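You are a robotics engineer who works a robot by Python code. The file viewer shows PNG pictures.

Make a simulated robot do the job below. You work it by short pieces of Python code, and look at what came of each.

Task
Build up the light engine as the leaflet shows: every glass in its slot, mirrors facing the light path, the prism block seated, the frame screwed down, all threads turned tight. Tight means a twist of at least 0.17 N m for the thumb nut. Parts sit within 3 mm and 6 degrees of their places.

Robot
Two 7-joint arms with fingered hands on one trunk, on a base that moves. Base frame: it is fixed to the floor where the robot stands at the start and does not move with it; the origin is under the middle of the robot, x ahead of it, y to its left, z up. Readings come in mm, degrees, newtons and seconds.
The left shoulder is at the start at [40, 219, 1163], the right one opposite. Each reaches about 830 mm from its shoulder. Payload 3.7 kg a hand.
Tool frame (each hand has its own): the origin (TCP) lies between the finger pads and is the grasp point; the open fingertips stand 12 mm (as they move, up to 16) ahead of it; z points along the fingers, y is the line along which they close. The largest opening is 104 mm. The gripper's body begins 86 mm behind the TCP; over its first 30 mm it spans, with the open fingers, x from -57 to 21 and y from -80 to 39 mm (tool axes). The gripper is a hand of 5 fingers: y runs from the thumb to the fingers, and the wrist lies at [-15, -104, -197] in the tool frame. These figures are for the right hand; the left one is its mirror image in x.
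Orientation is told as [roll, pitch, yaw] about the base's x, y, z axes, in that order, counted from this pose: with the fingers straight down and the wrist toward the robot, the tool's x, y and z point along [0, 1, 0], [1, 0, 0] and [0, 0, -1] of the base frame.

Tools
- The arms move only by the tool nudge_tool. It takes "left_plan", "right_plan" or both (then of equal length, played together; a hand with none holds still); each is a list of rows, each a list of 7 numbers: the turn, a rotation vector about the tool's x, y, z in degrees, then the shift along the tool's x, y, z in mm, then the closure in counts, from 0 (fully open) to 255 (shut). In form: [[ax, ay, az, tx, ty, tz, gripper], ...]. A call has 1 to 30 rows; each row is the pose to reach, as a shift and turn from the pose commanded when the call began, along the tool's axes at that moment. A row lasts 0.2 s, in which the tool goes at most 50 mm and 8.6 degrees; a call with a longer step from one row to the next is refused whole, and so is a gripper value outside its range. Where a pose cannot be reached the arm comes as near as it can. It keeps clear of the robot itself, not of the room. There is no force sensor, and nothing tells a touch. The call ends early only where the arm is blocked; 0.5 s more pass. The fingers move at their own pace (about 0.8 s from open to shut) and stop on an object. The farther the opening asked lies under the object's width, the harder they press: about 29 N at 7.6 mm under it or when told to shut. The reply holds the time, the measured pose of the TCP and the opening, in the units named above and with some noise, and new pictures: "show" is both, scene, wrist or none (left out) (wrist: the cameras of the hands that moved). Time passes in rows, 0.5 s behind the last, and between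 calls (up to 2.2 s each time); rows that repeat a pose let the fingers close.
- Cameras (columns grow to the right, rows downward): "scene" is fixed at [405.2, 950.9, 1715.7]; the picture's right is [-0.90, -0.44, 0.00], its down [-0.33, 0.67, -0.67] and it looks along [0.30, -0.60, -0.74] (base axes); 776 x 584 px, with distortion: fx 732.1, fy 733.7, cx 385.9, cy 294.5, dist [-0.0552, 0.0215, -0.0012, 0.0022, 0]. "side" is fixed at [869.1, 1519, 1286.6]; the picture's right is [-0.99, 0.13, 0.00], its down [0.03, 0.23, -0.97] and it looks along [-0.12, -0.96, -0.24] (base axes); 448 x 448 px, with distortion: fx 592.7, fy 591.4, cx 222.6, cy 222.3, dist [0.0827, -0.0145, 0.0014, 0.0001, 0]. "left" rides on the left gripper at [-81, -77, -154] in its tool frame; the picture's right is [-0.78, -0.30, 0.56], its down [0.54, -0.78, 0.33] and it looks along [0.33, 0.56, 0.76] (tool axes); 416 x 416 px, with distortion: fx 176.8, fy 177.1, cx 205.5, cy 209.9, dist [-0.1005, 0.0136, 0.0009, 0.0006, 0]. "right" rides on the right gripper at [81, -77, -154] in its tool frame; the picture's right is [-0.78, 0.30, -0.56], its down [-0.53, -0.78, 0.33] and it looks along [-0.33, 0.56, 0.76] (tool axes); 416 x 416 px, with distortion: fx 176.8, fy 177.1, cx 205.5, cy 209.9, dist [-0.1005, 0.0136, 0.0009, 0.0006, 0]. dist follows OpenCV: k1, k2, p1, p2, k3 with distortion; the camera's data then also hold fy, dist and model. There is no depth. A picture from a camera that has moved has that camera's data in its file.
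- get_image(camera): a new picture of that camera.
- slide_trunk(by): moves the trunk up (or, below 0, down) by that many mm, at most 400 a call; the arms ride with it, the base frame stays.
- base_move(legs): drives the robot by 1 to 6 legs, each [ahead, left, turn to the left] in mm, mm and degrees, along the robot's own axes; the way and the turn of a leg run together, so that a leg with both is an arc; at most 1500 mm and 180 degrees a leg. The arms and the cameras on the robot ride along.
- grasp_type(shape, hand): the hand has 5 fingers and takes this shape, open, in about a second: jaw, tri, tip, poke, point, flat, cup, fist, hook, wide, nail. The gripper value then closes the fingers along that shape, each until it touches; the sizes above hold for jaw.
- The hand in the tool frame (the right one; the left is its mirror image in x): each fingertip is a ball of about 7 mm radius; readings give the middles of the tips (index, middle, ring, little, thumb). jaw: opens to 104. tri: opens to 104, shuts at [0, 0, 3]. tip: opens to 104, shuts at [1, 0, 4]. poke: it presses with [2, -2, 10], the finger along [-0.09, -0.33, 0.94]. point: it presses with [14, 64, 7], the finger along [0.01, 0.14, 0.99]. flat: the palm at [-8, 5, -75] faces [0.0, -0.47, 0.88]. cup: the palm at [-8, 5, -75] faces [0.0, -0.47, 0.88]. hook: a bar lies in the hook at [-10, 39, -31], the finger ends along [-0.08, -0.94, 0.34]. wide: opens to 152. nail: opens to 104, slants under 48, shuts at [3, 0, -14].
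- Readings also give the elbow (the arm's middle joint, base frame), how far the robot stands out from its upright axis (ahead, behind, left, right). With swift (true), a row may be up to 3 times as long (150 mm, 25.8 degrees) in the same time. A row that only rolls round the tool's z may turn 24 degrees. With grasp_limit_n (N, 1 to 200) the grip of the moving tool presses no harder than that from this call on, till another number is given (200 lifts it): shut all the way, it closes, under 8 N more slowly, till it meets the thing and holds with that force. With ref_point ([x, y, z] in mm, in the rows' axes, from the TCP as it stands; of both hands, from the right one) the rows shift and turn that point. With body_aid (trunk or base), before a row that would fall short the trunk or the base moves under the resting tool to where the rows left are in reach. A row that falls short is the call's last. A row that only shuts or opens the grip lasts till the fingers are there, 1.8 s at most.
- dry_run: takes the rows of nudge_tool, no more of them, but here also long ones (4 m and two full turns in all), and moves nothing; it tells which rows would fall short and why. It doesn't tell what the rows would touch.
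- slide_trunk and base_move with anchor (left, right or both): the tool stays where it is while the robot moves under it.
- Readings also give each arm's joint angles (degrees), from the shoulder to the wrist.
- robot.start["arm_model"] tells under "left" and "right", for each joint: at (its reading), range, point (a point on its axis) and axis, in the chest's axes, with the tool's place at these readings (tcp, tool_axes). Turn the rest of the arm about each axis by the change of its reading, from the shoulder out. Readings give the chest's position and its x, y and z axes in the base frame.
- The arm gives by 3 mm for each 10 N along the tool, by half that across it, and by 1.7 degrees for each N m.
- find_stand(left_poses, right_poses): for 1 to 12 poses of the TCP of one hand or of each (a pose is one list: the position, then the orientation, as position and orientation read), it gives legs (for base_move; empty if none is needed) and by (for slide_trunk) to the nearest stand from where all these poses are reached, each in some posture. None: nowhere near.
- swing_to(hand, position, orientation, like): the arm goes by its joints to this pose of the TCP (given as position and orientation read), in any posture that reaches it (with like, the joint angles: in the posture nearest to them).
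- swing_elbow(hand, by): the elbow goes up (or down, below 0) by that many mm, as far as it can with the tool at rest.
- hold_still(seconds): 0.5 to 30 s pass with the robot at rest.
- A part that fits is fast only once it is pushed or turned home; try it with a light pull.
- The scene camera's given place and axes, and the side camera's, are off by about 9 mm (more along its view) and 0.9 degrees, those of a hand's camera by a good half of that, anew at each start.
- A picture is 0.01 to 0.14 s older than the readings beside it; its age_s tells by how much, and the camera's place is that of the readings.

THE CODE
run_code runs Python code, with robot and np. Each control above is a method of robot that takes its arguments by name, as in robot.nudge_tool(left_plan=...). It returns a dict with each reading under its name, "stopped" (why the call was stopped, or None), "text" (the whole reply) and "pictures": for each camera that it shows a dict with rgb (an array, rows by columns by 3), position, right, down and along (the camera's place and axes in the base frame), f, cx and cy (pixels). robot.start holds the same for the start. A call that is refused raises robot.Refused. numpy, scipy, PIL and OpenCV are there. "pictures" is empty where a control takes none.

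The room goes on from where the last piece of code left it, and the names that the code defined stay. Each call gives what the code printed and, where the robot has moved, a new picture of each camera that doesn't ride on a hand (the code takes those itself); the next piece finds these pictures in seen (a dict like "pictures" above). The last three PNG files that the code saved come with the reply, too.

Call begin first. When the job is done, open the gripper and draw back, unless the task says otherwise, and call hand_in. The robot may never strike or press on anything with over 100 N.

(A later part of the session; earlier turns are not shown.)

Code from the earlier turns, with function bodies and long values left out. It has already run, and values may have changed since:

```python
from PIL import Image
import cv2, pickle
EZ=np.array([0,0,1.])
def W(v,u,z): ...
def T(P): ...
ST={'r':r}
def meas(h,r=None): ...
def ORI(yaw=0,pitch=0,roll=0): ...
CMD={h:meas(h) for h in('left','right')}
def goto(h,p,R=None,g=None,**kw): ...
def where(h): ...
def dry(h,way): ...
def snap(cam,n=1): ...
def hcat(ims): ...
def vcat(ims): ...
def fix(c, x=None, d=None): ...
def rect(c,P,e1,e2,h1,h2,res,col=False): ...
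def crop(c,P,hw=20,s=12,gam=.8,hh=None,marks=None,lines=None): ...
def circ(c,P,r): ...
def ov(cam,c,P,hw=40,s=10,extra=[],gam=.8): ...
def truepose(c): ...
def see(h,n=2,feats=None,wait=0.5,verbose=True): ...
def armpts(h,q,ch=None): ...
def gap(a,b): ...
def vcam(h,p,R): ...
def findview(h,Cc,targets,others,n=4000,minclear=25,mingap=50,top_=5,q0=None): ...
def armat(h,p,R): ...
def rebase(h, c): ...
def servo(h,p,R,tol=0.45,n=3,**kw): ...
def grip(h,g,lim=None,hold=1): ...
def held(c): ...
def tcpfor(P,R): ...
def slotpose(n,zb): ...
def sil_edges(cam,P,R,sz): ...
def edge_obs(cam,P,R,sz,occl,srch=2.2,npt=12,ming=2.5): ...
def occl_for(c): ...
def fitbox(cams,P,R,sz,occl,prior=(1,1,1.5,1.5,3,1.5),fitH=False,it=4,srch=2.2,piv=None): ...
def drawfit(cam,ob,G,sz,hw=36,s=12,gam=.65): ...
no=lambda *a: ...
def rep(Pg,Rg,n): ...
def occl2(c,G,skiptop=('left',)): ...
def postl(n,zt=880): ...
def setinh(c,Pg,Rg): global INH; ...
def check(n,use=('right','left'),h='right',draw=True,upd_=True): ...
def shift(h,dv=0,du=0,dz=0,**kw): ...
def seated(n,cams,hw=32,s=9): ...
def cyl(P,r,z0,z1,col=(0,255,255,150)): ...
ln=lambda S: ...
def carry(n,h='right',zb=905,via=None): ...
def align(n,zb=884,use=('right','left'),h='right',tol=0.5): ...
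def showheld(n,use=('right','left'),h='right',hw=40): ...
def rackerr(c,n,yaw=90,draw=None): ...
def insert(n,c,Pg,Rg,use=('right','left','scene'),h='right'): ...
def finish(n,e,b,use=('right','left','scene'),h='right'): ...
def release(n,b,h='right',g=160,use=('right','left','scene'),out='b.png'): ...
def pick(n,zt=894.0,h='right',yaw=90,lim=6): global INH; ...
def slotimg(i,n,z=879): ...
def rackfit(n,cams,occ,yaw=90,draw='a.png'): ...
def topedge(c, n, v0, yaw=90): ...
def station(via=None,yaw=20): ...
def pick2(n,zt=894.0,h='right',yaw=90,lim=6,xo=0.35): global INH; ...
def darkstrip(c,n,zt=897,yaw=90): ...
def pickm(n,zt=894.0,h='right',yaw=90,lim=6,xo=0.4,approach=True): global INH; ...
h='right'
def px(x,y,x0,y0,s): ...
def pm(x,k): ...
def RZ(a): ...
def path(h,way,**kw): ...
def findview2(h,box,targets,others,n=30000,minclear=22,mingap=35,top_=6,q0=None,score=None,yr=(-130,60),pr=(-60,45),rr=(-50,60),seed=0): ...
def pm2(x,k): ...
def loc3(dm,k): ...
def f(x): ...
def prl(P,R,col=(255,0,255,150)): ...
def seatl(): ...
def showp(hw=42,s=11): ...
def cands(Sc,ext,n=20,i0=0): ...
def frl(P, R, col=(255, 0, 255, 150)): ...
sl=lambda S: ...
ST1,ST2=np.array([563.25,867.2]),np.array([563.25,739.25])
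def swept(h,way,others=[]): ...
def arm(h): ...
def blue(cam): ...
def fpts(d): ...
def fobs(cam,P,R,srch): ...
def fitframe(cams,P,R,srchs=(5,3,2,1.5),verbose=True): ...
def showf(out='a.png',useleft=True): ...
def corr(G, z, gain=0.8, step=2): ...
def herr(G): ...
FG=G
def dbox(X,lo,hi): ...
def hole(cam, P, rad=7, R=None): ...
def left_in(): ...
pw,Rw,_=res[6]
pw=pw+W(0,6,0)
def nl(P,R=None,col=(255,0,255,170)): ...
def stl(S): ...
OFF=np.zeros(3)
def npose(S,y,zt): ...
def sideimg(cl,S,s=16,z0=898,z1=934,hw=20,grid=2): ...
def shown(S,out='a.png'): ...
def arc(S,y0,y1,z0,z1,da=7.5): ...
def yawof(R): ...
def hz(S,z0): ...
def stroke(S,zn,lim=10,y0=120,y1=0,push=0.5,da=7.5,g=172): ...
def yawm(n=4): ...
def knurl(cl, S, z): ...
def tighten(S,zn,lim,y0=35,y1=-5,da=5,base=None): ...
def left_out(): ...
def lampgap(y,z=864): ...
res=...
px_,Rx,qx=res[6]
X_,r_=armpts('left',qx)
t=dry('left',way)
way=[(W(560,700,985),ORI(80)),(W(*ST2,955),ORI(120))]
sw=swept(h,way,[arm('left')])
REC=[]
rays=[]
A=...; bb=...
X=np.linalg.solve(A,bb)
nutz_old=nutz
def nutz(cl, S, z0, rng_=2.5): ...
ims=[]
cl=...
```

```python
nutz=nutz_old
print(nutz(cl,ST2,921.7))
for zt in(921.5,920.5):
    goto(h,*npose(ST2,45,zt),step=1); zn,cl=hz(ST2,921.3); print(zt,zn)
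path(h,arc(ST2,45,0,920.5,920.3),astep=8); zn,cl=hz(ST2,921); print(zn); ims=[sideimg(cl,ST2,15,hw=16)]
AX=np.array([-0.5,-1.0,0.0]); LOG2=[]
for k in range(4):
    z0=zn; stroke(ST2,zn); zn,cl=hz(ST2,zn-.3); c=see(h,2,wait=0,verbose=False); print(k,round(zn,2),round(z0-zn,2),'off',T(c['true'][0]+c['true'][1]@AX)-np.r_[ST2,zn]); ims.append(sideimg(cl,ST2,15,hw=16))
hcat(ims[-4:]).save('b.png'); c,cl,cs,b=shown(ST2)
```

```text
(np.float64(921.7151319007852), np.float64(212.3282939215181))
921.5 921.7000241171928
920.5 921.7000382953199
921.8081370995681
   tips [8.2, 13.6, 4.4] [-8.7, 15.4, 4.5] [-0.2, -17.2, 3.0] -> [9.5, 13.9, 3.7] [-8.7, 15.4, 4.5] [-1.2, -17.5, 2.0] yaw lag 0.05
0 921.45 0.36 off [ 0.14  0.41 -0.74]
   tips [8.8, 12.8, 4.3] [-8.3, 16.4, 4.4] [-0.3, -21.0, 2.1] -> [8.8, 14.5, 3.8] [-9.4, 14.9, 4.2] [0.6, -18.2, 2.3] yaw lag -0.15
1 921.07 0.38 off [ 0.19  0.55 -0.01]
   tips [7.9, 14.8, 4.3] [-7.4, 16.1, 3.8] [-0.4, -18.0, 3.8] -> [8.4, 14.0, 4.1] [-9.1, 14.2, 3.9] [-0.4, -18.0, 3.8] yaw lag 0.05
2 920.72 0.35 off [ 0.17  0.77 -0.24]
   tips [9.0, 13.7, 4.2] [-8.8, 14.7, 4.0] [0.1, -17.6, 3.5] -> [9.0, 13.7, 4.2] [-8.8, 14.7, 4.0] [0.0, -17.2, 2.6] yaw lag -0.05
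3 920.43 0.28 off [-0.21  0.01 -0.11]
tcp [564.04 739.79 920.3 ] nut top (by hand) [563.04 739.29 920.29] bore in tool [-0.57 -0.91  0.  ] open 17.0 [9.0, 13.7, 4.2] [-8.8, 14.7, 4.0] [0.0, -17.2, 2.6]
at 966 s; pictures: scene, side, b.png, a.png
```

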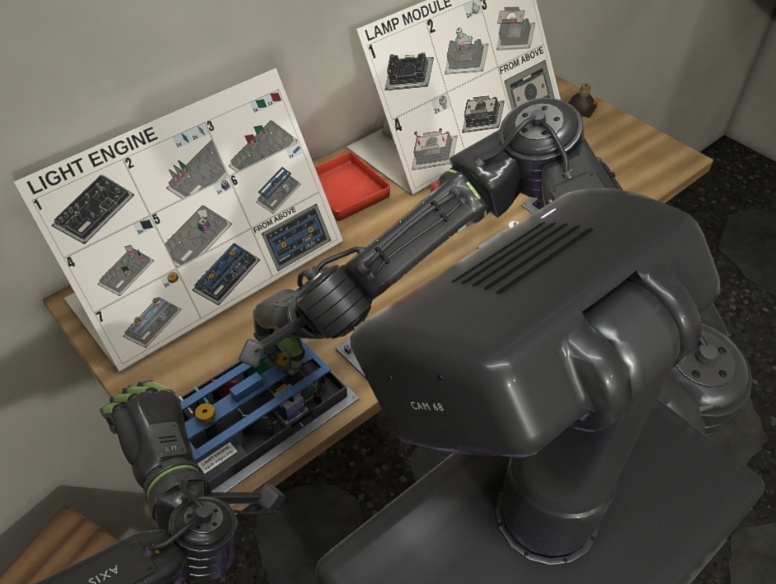

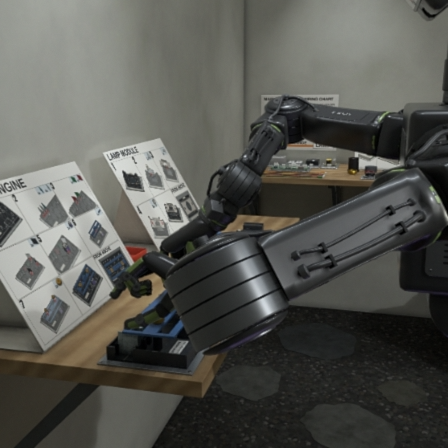

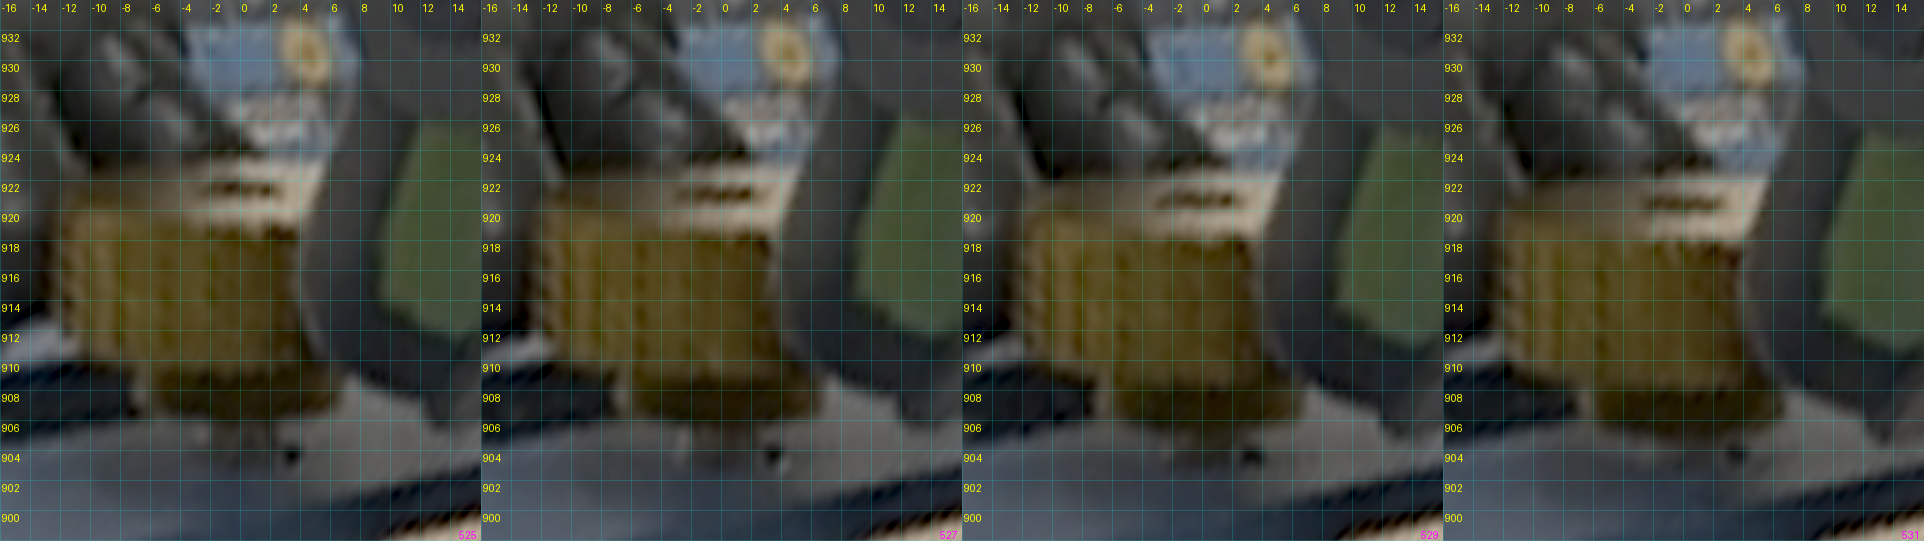

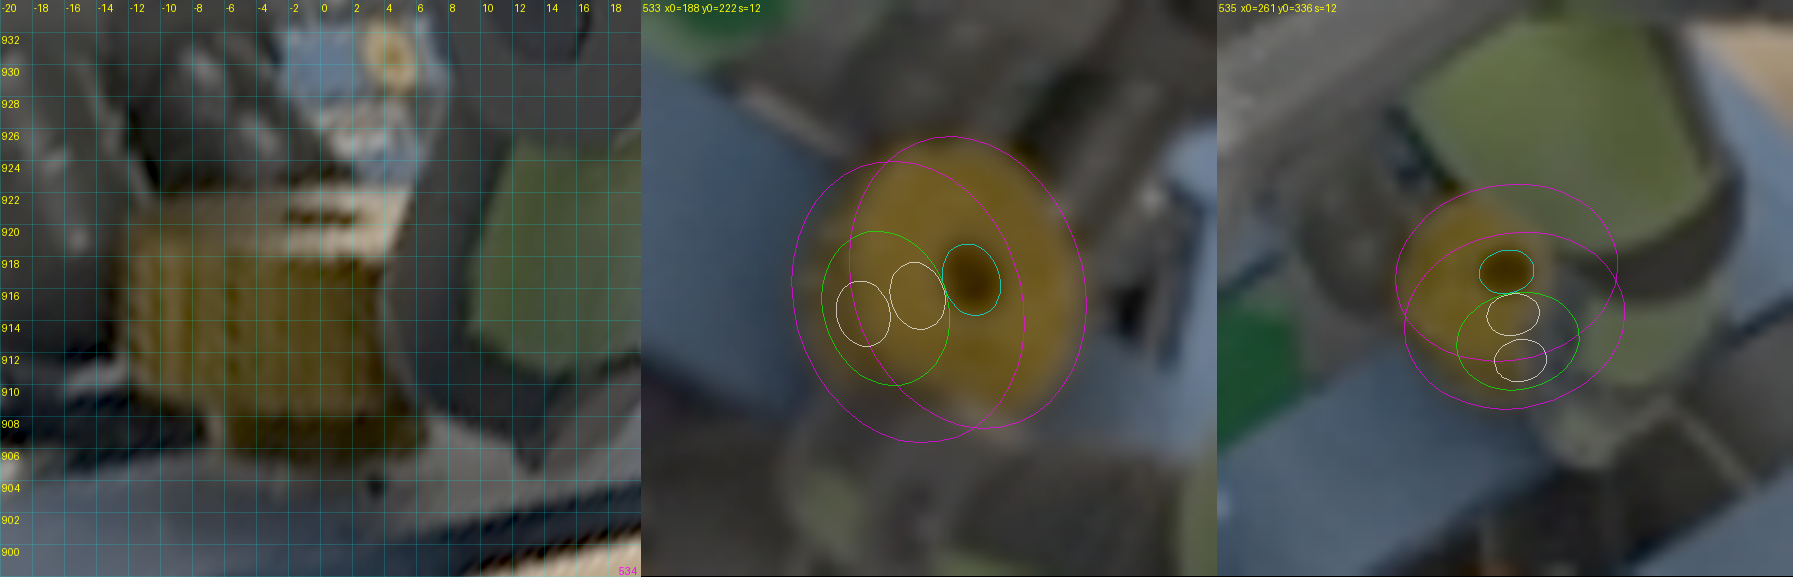

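```python
ims=[]
for k in range(16):
    z0=zn; short=zn<918.0
    stroke(ST2,zn,y0=60 if short else 120); zn,cl=hz(ST2,zn-.2); c=see(h,2,wait=0,verbose=False); e=T(c['true'][0]+c['true'][1]@AX)-np.r_[ST2,zn]
    print(k,round(zn,2),round(z0-zn,2),'off',e,'lag',round(yawof(c['true'][1]),2)); ims.append(sideimg(cl,ST2,15,hw=16))
    if z0-zn<(0.07 if short else 0.17) or np.abs(e[:2]).max()>2.2: break
hcat(ims[-4:]).save('b.png'); c,cl,cs,b=shown(ST2); where(h)
```

```text
tips [10.4, 13.7, 4.3] [-9.6, 16.6, 2.8] [-0.2, -17.1, 3.0] -> [11.0, 13.3, 4.0] [-8.4, 14.7, 4.1] [-0.2, -17.1, 3.0] yaw lag -0.05
0 920.01 0.42 off [-0.14  0.39 -0.01] lag 0.22
   tips [8.6, 15.3, 3.8] [-9.4, 15.5, 4.4] [0.2, -17.8, 2.5] -> [9.4, 15.1, 3.5] [-9.4, 15.5, 4.4] [0.1, -17.4, 2.8] yaw lag 0.15
1 919.67 0.35 off [-0.01  0.53 -0.61] lag 0.25
   tips [9.8, 14.6, 3.9] [-9.8, 16.9, 3.7] [0.9, -18.6, 2.7] -> [9.5, 14.1, 4.3] [-8.6, 14.9, 3.5] [0.5, -16.6, 3.1] yaw lag 0.05
2 919.28 0.39 off [-0.29  0.6  -0.02] lag 0.2
   tips [8.9, 14.3, 3.5] [-8.6, 15.5, 3.5] [0.0, -17.9, 2.4] -> [8.9, 14.3, 3.5] [-9.5, 15.5, 2.7] [0.2, -17.0, 3.1] yaw lag -0.25
3 919.08 0.2 off [-0.21  0.48 -0.06] lag -0.18
   tips [8.6, 13.7, 3.8] [-8.5, 15.5, 4.5] [0.0, -17.1, 2.6] -> [9.3, 12.1, 4.0] [-9.3, 15.4, 4.5] [0.0, -17.8, 3.3] yaw lag -0.25
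4 918.73 0.35 off [0.3  0.7  0.01] lag -0.06
   tips [9.5, 15.6, 3.5] [-7.8, 16.4, 3.9] [0.8, -17.5, 2.5] -> [9.0, 15.3, 4.0] [-9.7, 14.0, 4.2] [0.8, -17.5, 2.5] yaw lag 0.15
5 918.39 0.35 off [-0.55  0.02 -0.01] lag 0.05
   tips [9.2, 16.2, 4.1] [-8.1, 15.5, 4.2] [-0.2, -17.3, 2.3] -> [9.5, 14.5, 3.5] [-9.7, 14.6, 2.9] [-1.4, -16.9, 2.1] yaw lag 0.15
6 918.1 0.28 off [-0.12  0.27 -0.35] lag 0.11
   tips [9.2, 14.3, 3.3] [-8.6, 17.2, 4.4] [0.0, -18.4, 3.0] -> [7.9, 13.9, 2.7] [-8.2, 17.0, 4.5] [-0.6, -17.0, 1.5] yaw lag 0.05
7 917.73 0.38 off [-0.39  2.14 -0.39] lag -0.04
   tips [9.1, 16.1, 4.1] [-8.7, 16.0, 4.5] [0.2, -16.2, 3.7] -> [8.5, 15.0, 3.8] [-9.6, 14.3, 4.3] [-2.5, -17.0, 1.0] yaw lag -0.25
8 917.93 -0.2 off [ 0.04 -1.74 -0.9 ] lag -0.26
tcp [564.33 737.93 917.04] nut top (by hand) [563.33 737.43 917.04] bore in tool [ 0.81 -0.89  0.  ] open 17.4 [8.5, 15.0, 3.8] [-9.6, 14.3, 4.3] [-1.3, -17.6, 4.0]
right T [562.77 737.93 915.3 ] ori [ 0.   -0.1  -0.15] open 17.4 err [-0.98 -3.82  1.22] [-0.   -0.1  -0.15] q [93.3, 28.7, -111.2, 113.9, 45.3, -72.1, 98.3] elb [ 411.  452. 1208.]
at 1058 s; pictures: scene, side, b.png, a.png
```

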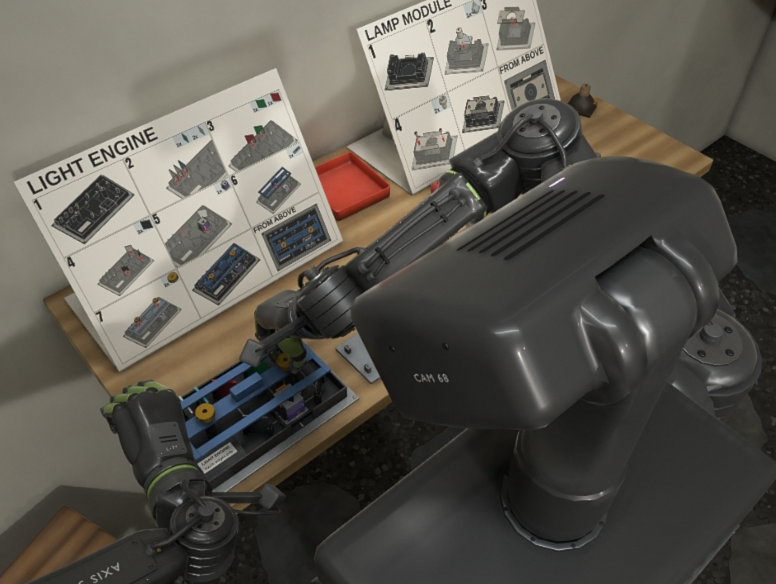

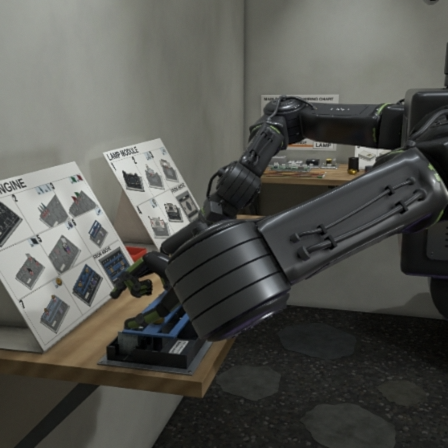

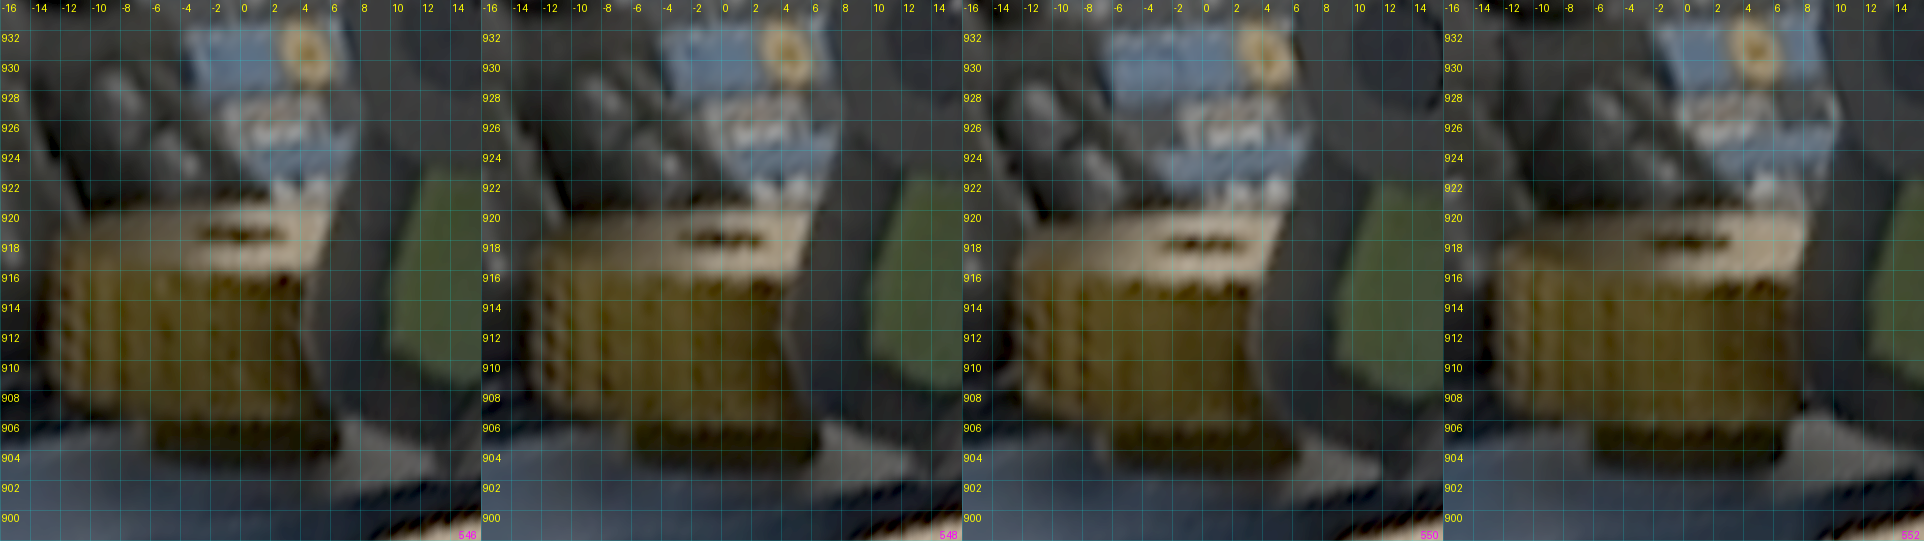

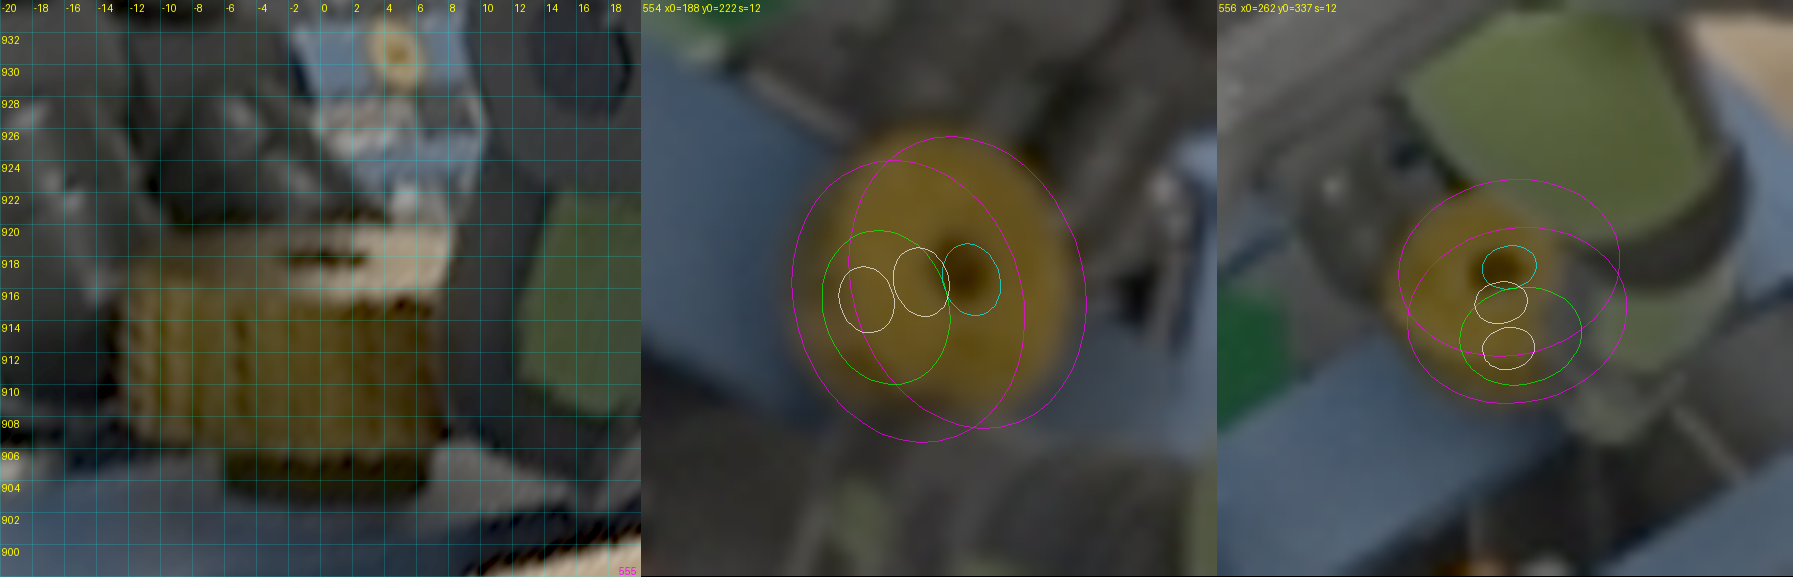

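```python
def tighten(S,zn,lim,y0=35,y1=-5,da=5,base=None):
    y=yawof(CMD[h][1]); path(h,arc(S,y,y0+8,zn,zn,8)+[npose(S,y0,zn)],astep=8.5)
    c=see(h,2,verbose=False); e=T(c['true'][0]+c['true'][1]@AX)-np.r_[S,zn]; print('centre error',e)
    if np.abs(e).max()>0.7: OFF[:]-=e; goto(h,*npose(S,y0,zn))
    if lim: grip(h,255,lim,1)
    out=[]; ims=[]
    for y in np.arange(y0,y1-.1,-da):
        r=goto(h,*npose(S,y,zn)); yr=yawof(meas(h)[1]); c=see(h,2,wait=0,verbose=False); cl=see('left',2,wait=0,verbose=False)
        out.append((y,yr-y,yawof(c['true'][1])-y,*(T(c['true'][0]+c['true'][1]@AX)-np.r_[S,zn]))); ims.append(knurl(cl,S,zn))
        if lim: print(np.round(out[-1],2),r[h+'_fingertips'][0],r[h+'_fingertips'][1],r[h+'_fingertips'][4])
        if lim and np.hypot(*out[-1][3:5])>3: break
    out=np.array(out); a=np.vstack(ims).astype(float); a=np.clip(a*2.2,0,255).astype(np.uint8)
    Image.fromarray(a).resize((a.shape[1]*4,a.shape[0]*4),Image.BICUBIC).save('b.png')
    if base is not None: print('twist N m',np.round((out[:,2]-base[:,2].mean())/1.7,2),np.round((out[:,1]-base[:,1].mean())/1.7,2))
    return out
print('loaded',*yawm(2)); grip(h,172,None,1); print('free  ',*yawm(2)); print('chest',ST['r']['chest position'])
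B2=tighten(ST2,917.8,0,70,30); print(B2.round(2))
T3=tighten(ST2,917.8,20,70,30,base=B2)
print('loaded',*yawm(2)); grip(h,172,None,1); print('free  ',*yawm(2)); zn,cl=hz(ST2,917.7); print(zn)
```

```text
loaded [-0.23 -0.23] [-0.15 -0.15] [564.32 737.92 917.03]
grip 172 35.7 [8.7, 24.2, 3.9] [0.6, -25.4, 3.1]
free   [-0.03 -0.04] [0.05 0.05] [564.01 739.85 917.  ]
chest [391.4, 712.6, 1201.2]
centre error [-0.05 -0.7  -1.04]
[[70.    0.05  0.13  0.33  0.12 -0.05]
 [65.    0.15  0.29  0.09 -0.7   0.64]
 [60.    0.25  0.39 -0.09 -0.59  0.12]
 [55.   -0.05  0.13  0.09 -0.01  1.26]
 [50.   -0.25 -0.08  0.61  0.24  0.95]
 [45.    0.05  0.09  0.09  0.32 -0.07]
 [40.   -0.15 -0.13  0.26 -0.11  0.33]
 [35.    0.25  0.41  0.01  0.28  0.54]
 [30.    0.05  0.05  0.25  0.65  0.82]]
centre error [ 0.21 -0.12  1.14]
grip 255 18.6 [9.0, 13.8, 3.8] [1.5, -16.7, 2.7]
[70.    0.05  0.09 -0.48 -0.15 -0.13] [9.2, 12.4, 3.7] [-8.9, 15.4, 3.5] [0.6, -16.8, 2.3]
[65.    0.35  0.48 -1.12 -0.07 -0.01] [10.2, 12.1, 2.0] [-8.7, 16.2, 5.1] [-0.8, -16.4, 3.2]
[60.    0.25  0.35 -1.42  0.29 -0.14] [10.2, 12.1, 2.0] [-8.3, 15.8, 4.0] [-1.4, -17.3, 3.0]
[55.    0.25  0.38 -1.46  0.56 -0.28] [8.6, 11.4, 3.6] [-9.2, 14.9, 4.3] [-2.7, -15.9, 2.4]
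[50.    0.65  0.79 -1.54  0.73 -0.19] [10.9, 11.8, 3.5] [-9.2, 14.9, 4.3] [-2.7, -15.9, 2.4]
[45.    0.45  0.53 -1.03  0.41  0.1 ] [10.3, 12.4, 3.9] [-9.4, 14.9, 3.8] [-2.7, -15.9, 2.4]
[40.    0.15  0.35 -0.8   0.82  0.07] [7.4, 13.3, 3.8] [-9.2, 15.1, 3.4] [-2.1, -17.2, 2.9]
[35.    0.05  0.41 -0.55  0.98  0.18] [7.4, 13.3, 3.8] [-9.2, 15.1, 3.4] [-1.0, -17.1, 3.1]
[30.    0.45  0.45 -0.69  1.23  0.17] [7.4, 13.3, 3.8] [-9.2, 15.1, 3.4] [-1.0, -17.1, 3.1]
twist N m [-0.03  0.2   0.13  0.14  0.38  0.23  0.12  0.16  0.18] [0.01 0.18 0.12 0.12 0.36 0.24 0.07 0.01 0.24]
loaded [30.55 30.56] [30.55 30.55] [563.34 741.   917.87]
grip 172 35.2 [8.1, 24.2, 4.5] [0.3, -25.0, 3.0]
free   [30.15 30.15] [30.15 30.15] [563.57 740.81 917.97]
917.6128628990077
at 1083 s; pictures: scene, side, b.png
```

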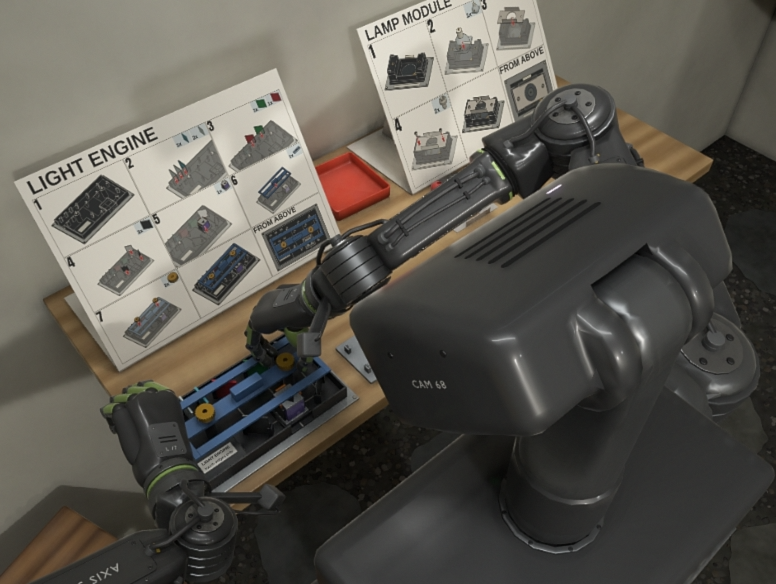

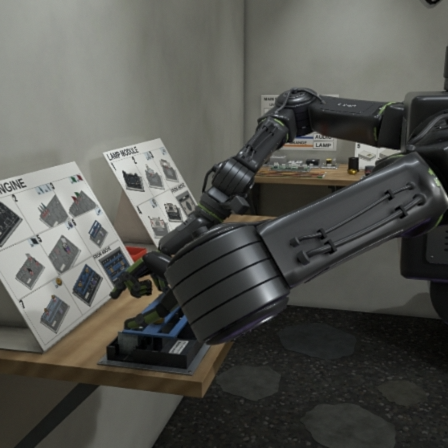

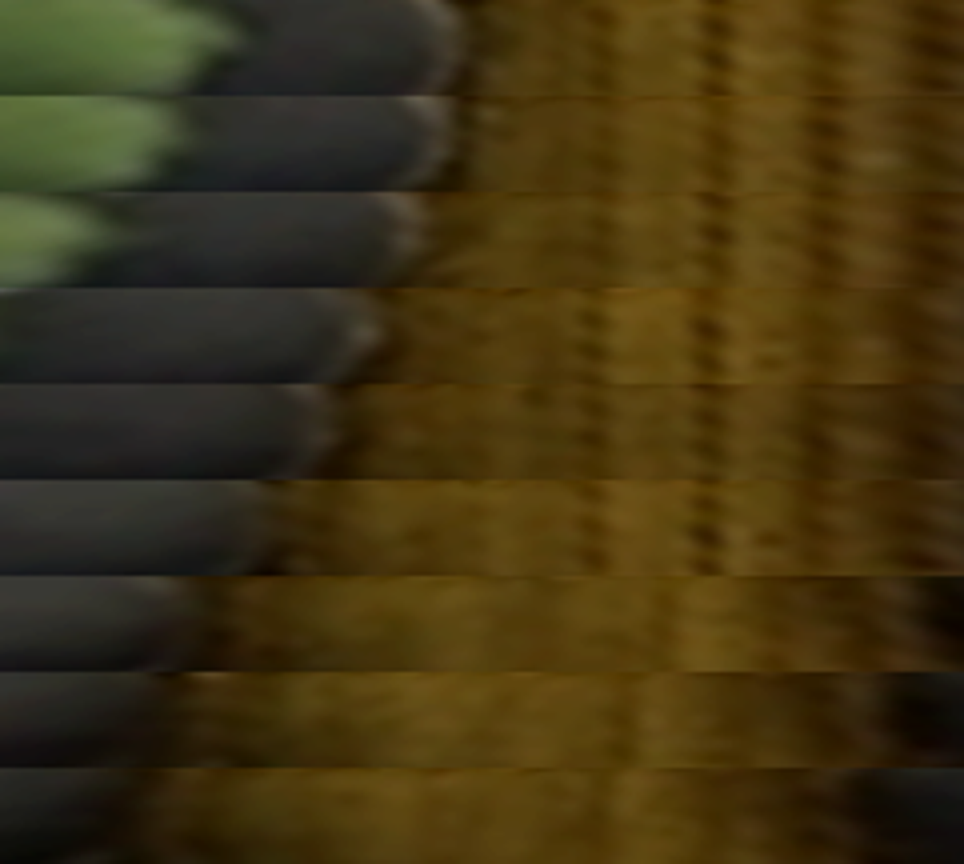

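```python
T4=tighten(ST2,917.7,29,70,25,base=B2)
print('loaded',*yawm(2)); grip(h,172,None,1); print('free  ',*yawm(2)); zn,cl=hz(ST2,917.7); print(zn)
```

```text
centre error [-0.69  0.19 -0.79]
grip 255 16.6 [7.6, 14.3, 4.3] [1.0, -16.6, 1.7]
[70.    0.05  0.13  0.09 -0.55  0.06] [9.3, 14.6, 4.4] [-9.9, 14.1, 3.4] [1.4, -15.9, 3.1]
[65.    0.05  0.23 -0.36 -0.78 -0.12] [11.9, 10.2, 3.0] [-8.4, 15.1, 4.8] [-0.8, -16.4, 2.0]
[60.    0.25  0.31 -1.62  0.3   0.36] [7.7, 12.1, 4.1] [-10.5, 15.2, 4.8] [-2.8, -15.3, 2.3]
[55.    0.35  0.39 -0.9  -1.33 -0.13] [11.1, 11.4, 4.0] [-13.7, 12.1, 3.0] [-1.5, -14.6, 2.4]
[50.    0.25  0.29  2.77 -2.67  0.21] [11.0, 14.8, 3.1] [-9.4, 12.2, 2.7] [2.2, -15.9, 2.2]
twist N m [-0.    0.06  0.1   0.15  0.09] [0.01 0.01 0.12 0.18 0.12]
loaded [50.23 50.18] [50.25 50.25] [565.09 737.62 917.95]
grip 172 34.2 [8.3, 24.3, 4.2] [-0.6, -25.0, 3.5]
free   [50.17 50.16] [50.25 50.25] [564.   739.63 918.75]
917.510569569866
at 1095 s; pictures: scene, side, b.png
```

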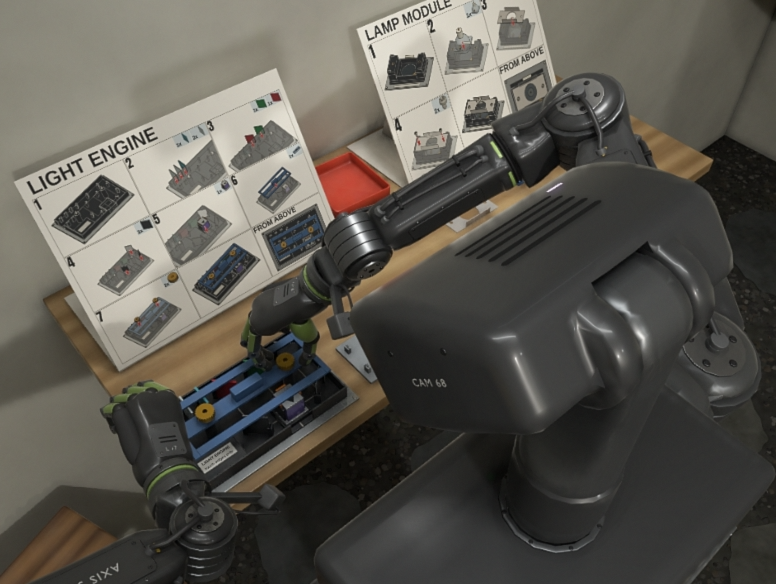

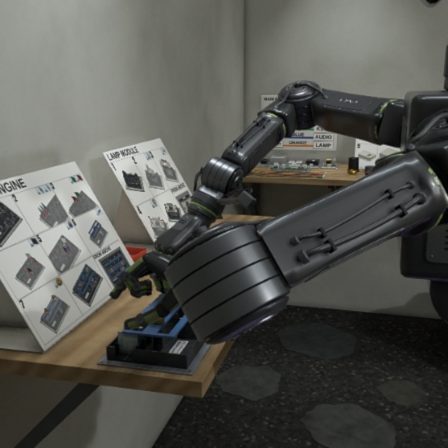

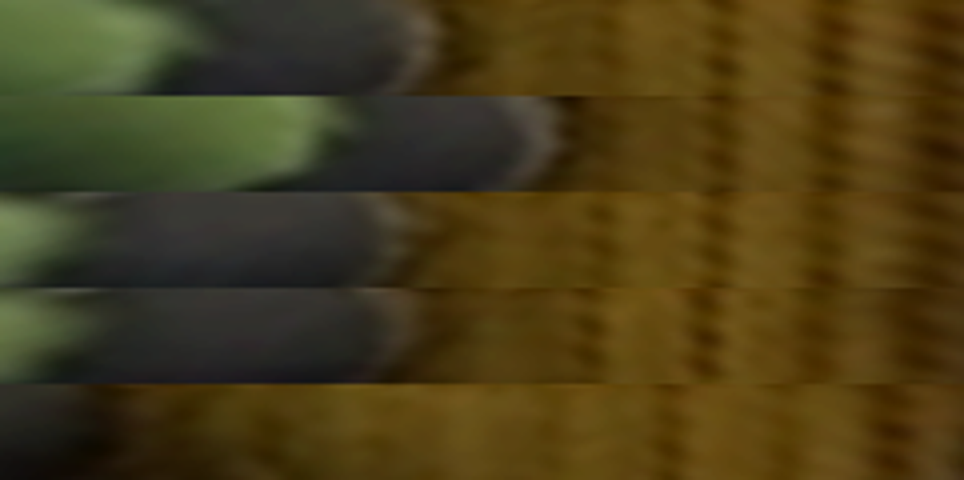

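```python
T5=tighten(ST2,917.6,20,70,25,base=B2)
print('loaded',*yawm(2)); k1=knurl(see('left',3,wait=0,verbose=False),ST2,917.6); grip(h,172,None,1); print('free  ',*yawm(2)); zn,cl=hz(ST2,917.6); print(zn)
a=np.clip(np.vstack([k1,knurl(cl,ST2,917.6)])*2.2,0,255).astype(np.uint8); Image.fromarray(a).resize((a.shape[1]*4,a.shape[0]*4),Image.BICUBIC).save('c.png')
```

```text
centre error [0.29 0.24 0.18]
grip 255 14.4 [10.0, 12.8, 4.1] [1.4, -16.6, 3.1]
[70.   -0.05  0.06  0.48  0.07  0.13] [10.0, 12.8, 4.1] [-8.2, 13.6, 4.0] [1.4, -16.6, 3.1]
[65.    0.25  0.26  0.36  0.16  0.17] [9.6, 12.6, 3.3] [-8.2, 13.6, 4.0] [-0.4, -16.8, 3.1]
[60.    0.15  0.34  0.07  0.33  0.33] [8.5, 12.1, 4.4] [-8.2, 13.6, 4.0] [-1.9, -16.6, 3.2]
[55.    0.45  0.59 -0.3   0.67  0.47] [8.5, 12.1, 4.4] [-8.0, 15.0, 4.0] [-1.9, -16.6, 3.2]
[50.    0.35  0.45 -0.58  0.91  0.17] [8.5, 12.1, 4.4] [-8.0, 15.0, 4.0] [-2.9, -18.2, 2.6]
[45.    0.55  0.69 -0.5   0.76  0.22] [8.5, 12.1, 4.4] [-8.0, 15.0, 4.0] [-2.9, -18.2, 2.6]
[40.    0.55  0.57  0.23  0.56  0.41] [8.5, 12.1, 4.4] [-8.6, 15.3, 3.2] [-1.5, -17.0, 3.0]
[35.    0.45  0.53 -0.09  0.38  0.8 ] [8.5, 12.1, 4.4] [-7.2, 15.3, 4.1] [-1.5, -17.0, 3.0]
[30.    0.55  0.5   2.17  6.26  1.97] [7.7, 7.3, 2.7] [-9.7, 10.3, 4.4] [11.9, 3.4, -2.8]
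twist N m [-0.05  0.07  0.12  0.26  0.18  0.32  0.25  0.23  0.21] [-0.05  0.12  0.07  0.24  0.18  0.3   0.3   0.24  0.3 ]
loaded [30.5  30.49] [30.45 30.45] [566.71 746.62 920.5 ]
grip 172 33.1 [9.8, 24.0, 4.1] [0.5, -25.2, 3.0]
free   [30.01 30.01] [30.05 30.05] [564.29 741.81 918.44]
917.5112940183435
at 1108 s; pictures: scene, side, b.png, c.png
```

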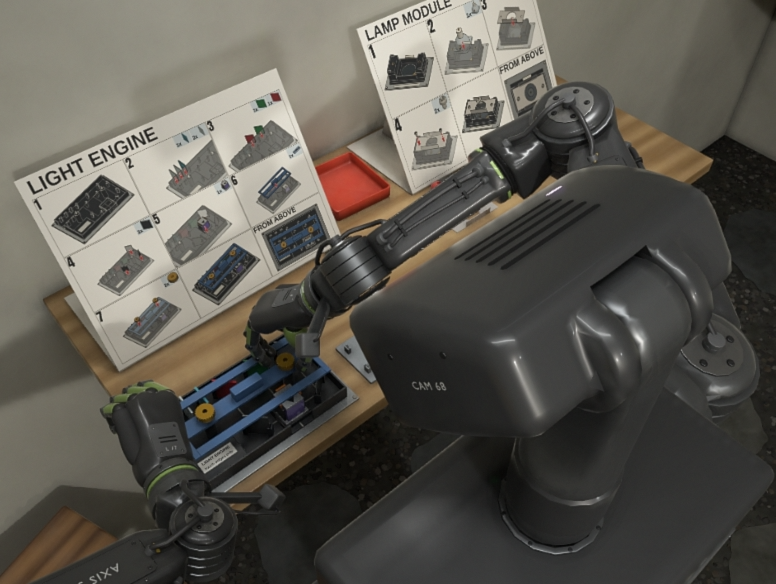

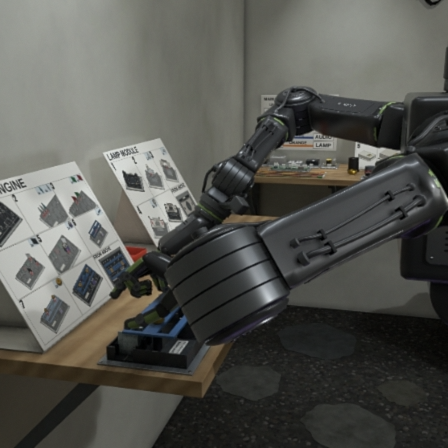

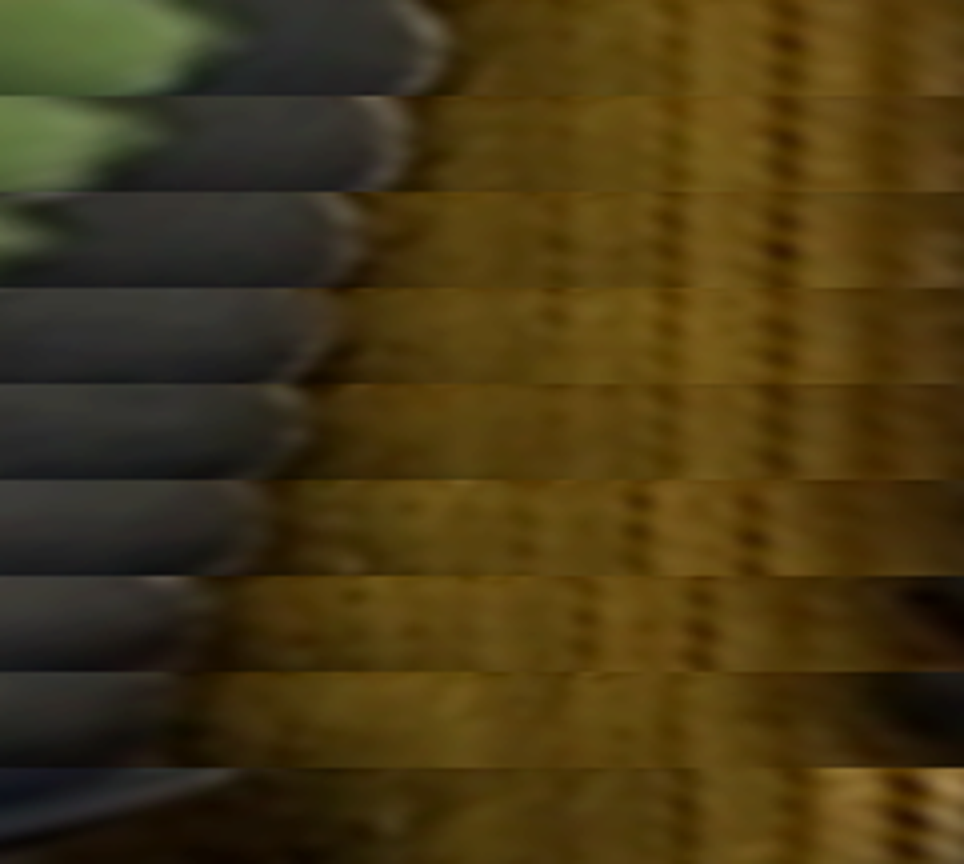

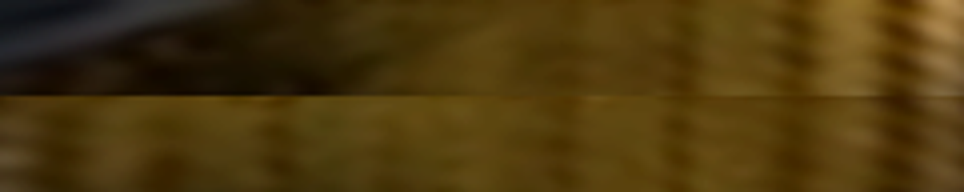

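```python
grip(h,160,None,1); shift(h,0,0,30,step=6); path(h,[(W(563,735,985),ORI(35)),(W(575,680,985),ORI(55))],step=25)
c=see(h,3,verbose=False); cs=fix(snap('scene',3)); cl=see('left',3,wait=0,verbose=False); G,ob=fitframe([c,cs,cl],*FG,srchs=(3,2,1.5))
print('nut heights',nutz(cl,ST1,917.3),nutz(cl,ST2,917.5))
crop(cl,W(563,810,895),120,8,.6,75).save('a.png'); hcat([crop(c,W(563,790,895),95,5,.7),crop(cs,W(563,803,890),95,5,.7)]).save('b.png')
way=[(px_+W(0,60,50),Rx),(W(640,1070,1000),Rw),(pw+W(-10,40,0),Rw),(pw,Rw)]; sw=swept('left',way,[arm('right')]); t=dry('left',way); print(sw,t)
```

```text
grip 160 37.7 [9.2, 25.6, 3.5] [-0.1, -27.1, 3.0]
frame [562.51 802.73 899.44] rot [ 0.02 -0.   -0.07] holes [562.59 866.73 899.47] [562.43 738.73 899.42] n [154, 136, 98] res 0.2
nut heights (np.float64(917.5242294057587), np.float64(155.00527027454672)) (np.float64(917.4906495682944), np.float64(224.8255681243474))
(np.float64(30.1), np.float64(185.5)) every row is in reach
left fingertips at the last pose, as now bent (base frame): [[1018.0, 647.0, 864.0], [1009.0, 700.0, 891.0], [1023.0, 712.0, 895.0], [1033.0, 720.0, 899.0], [1000.0, 688.0, 836.0]]
at 1113 s; pictures: scene, side, a.png, b.png
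```

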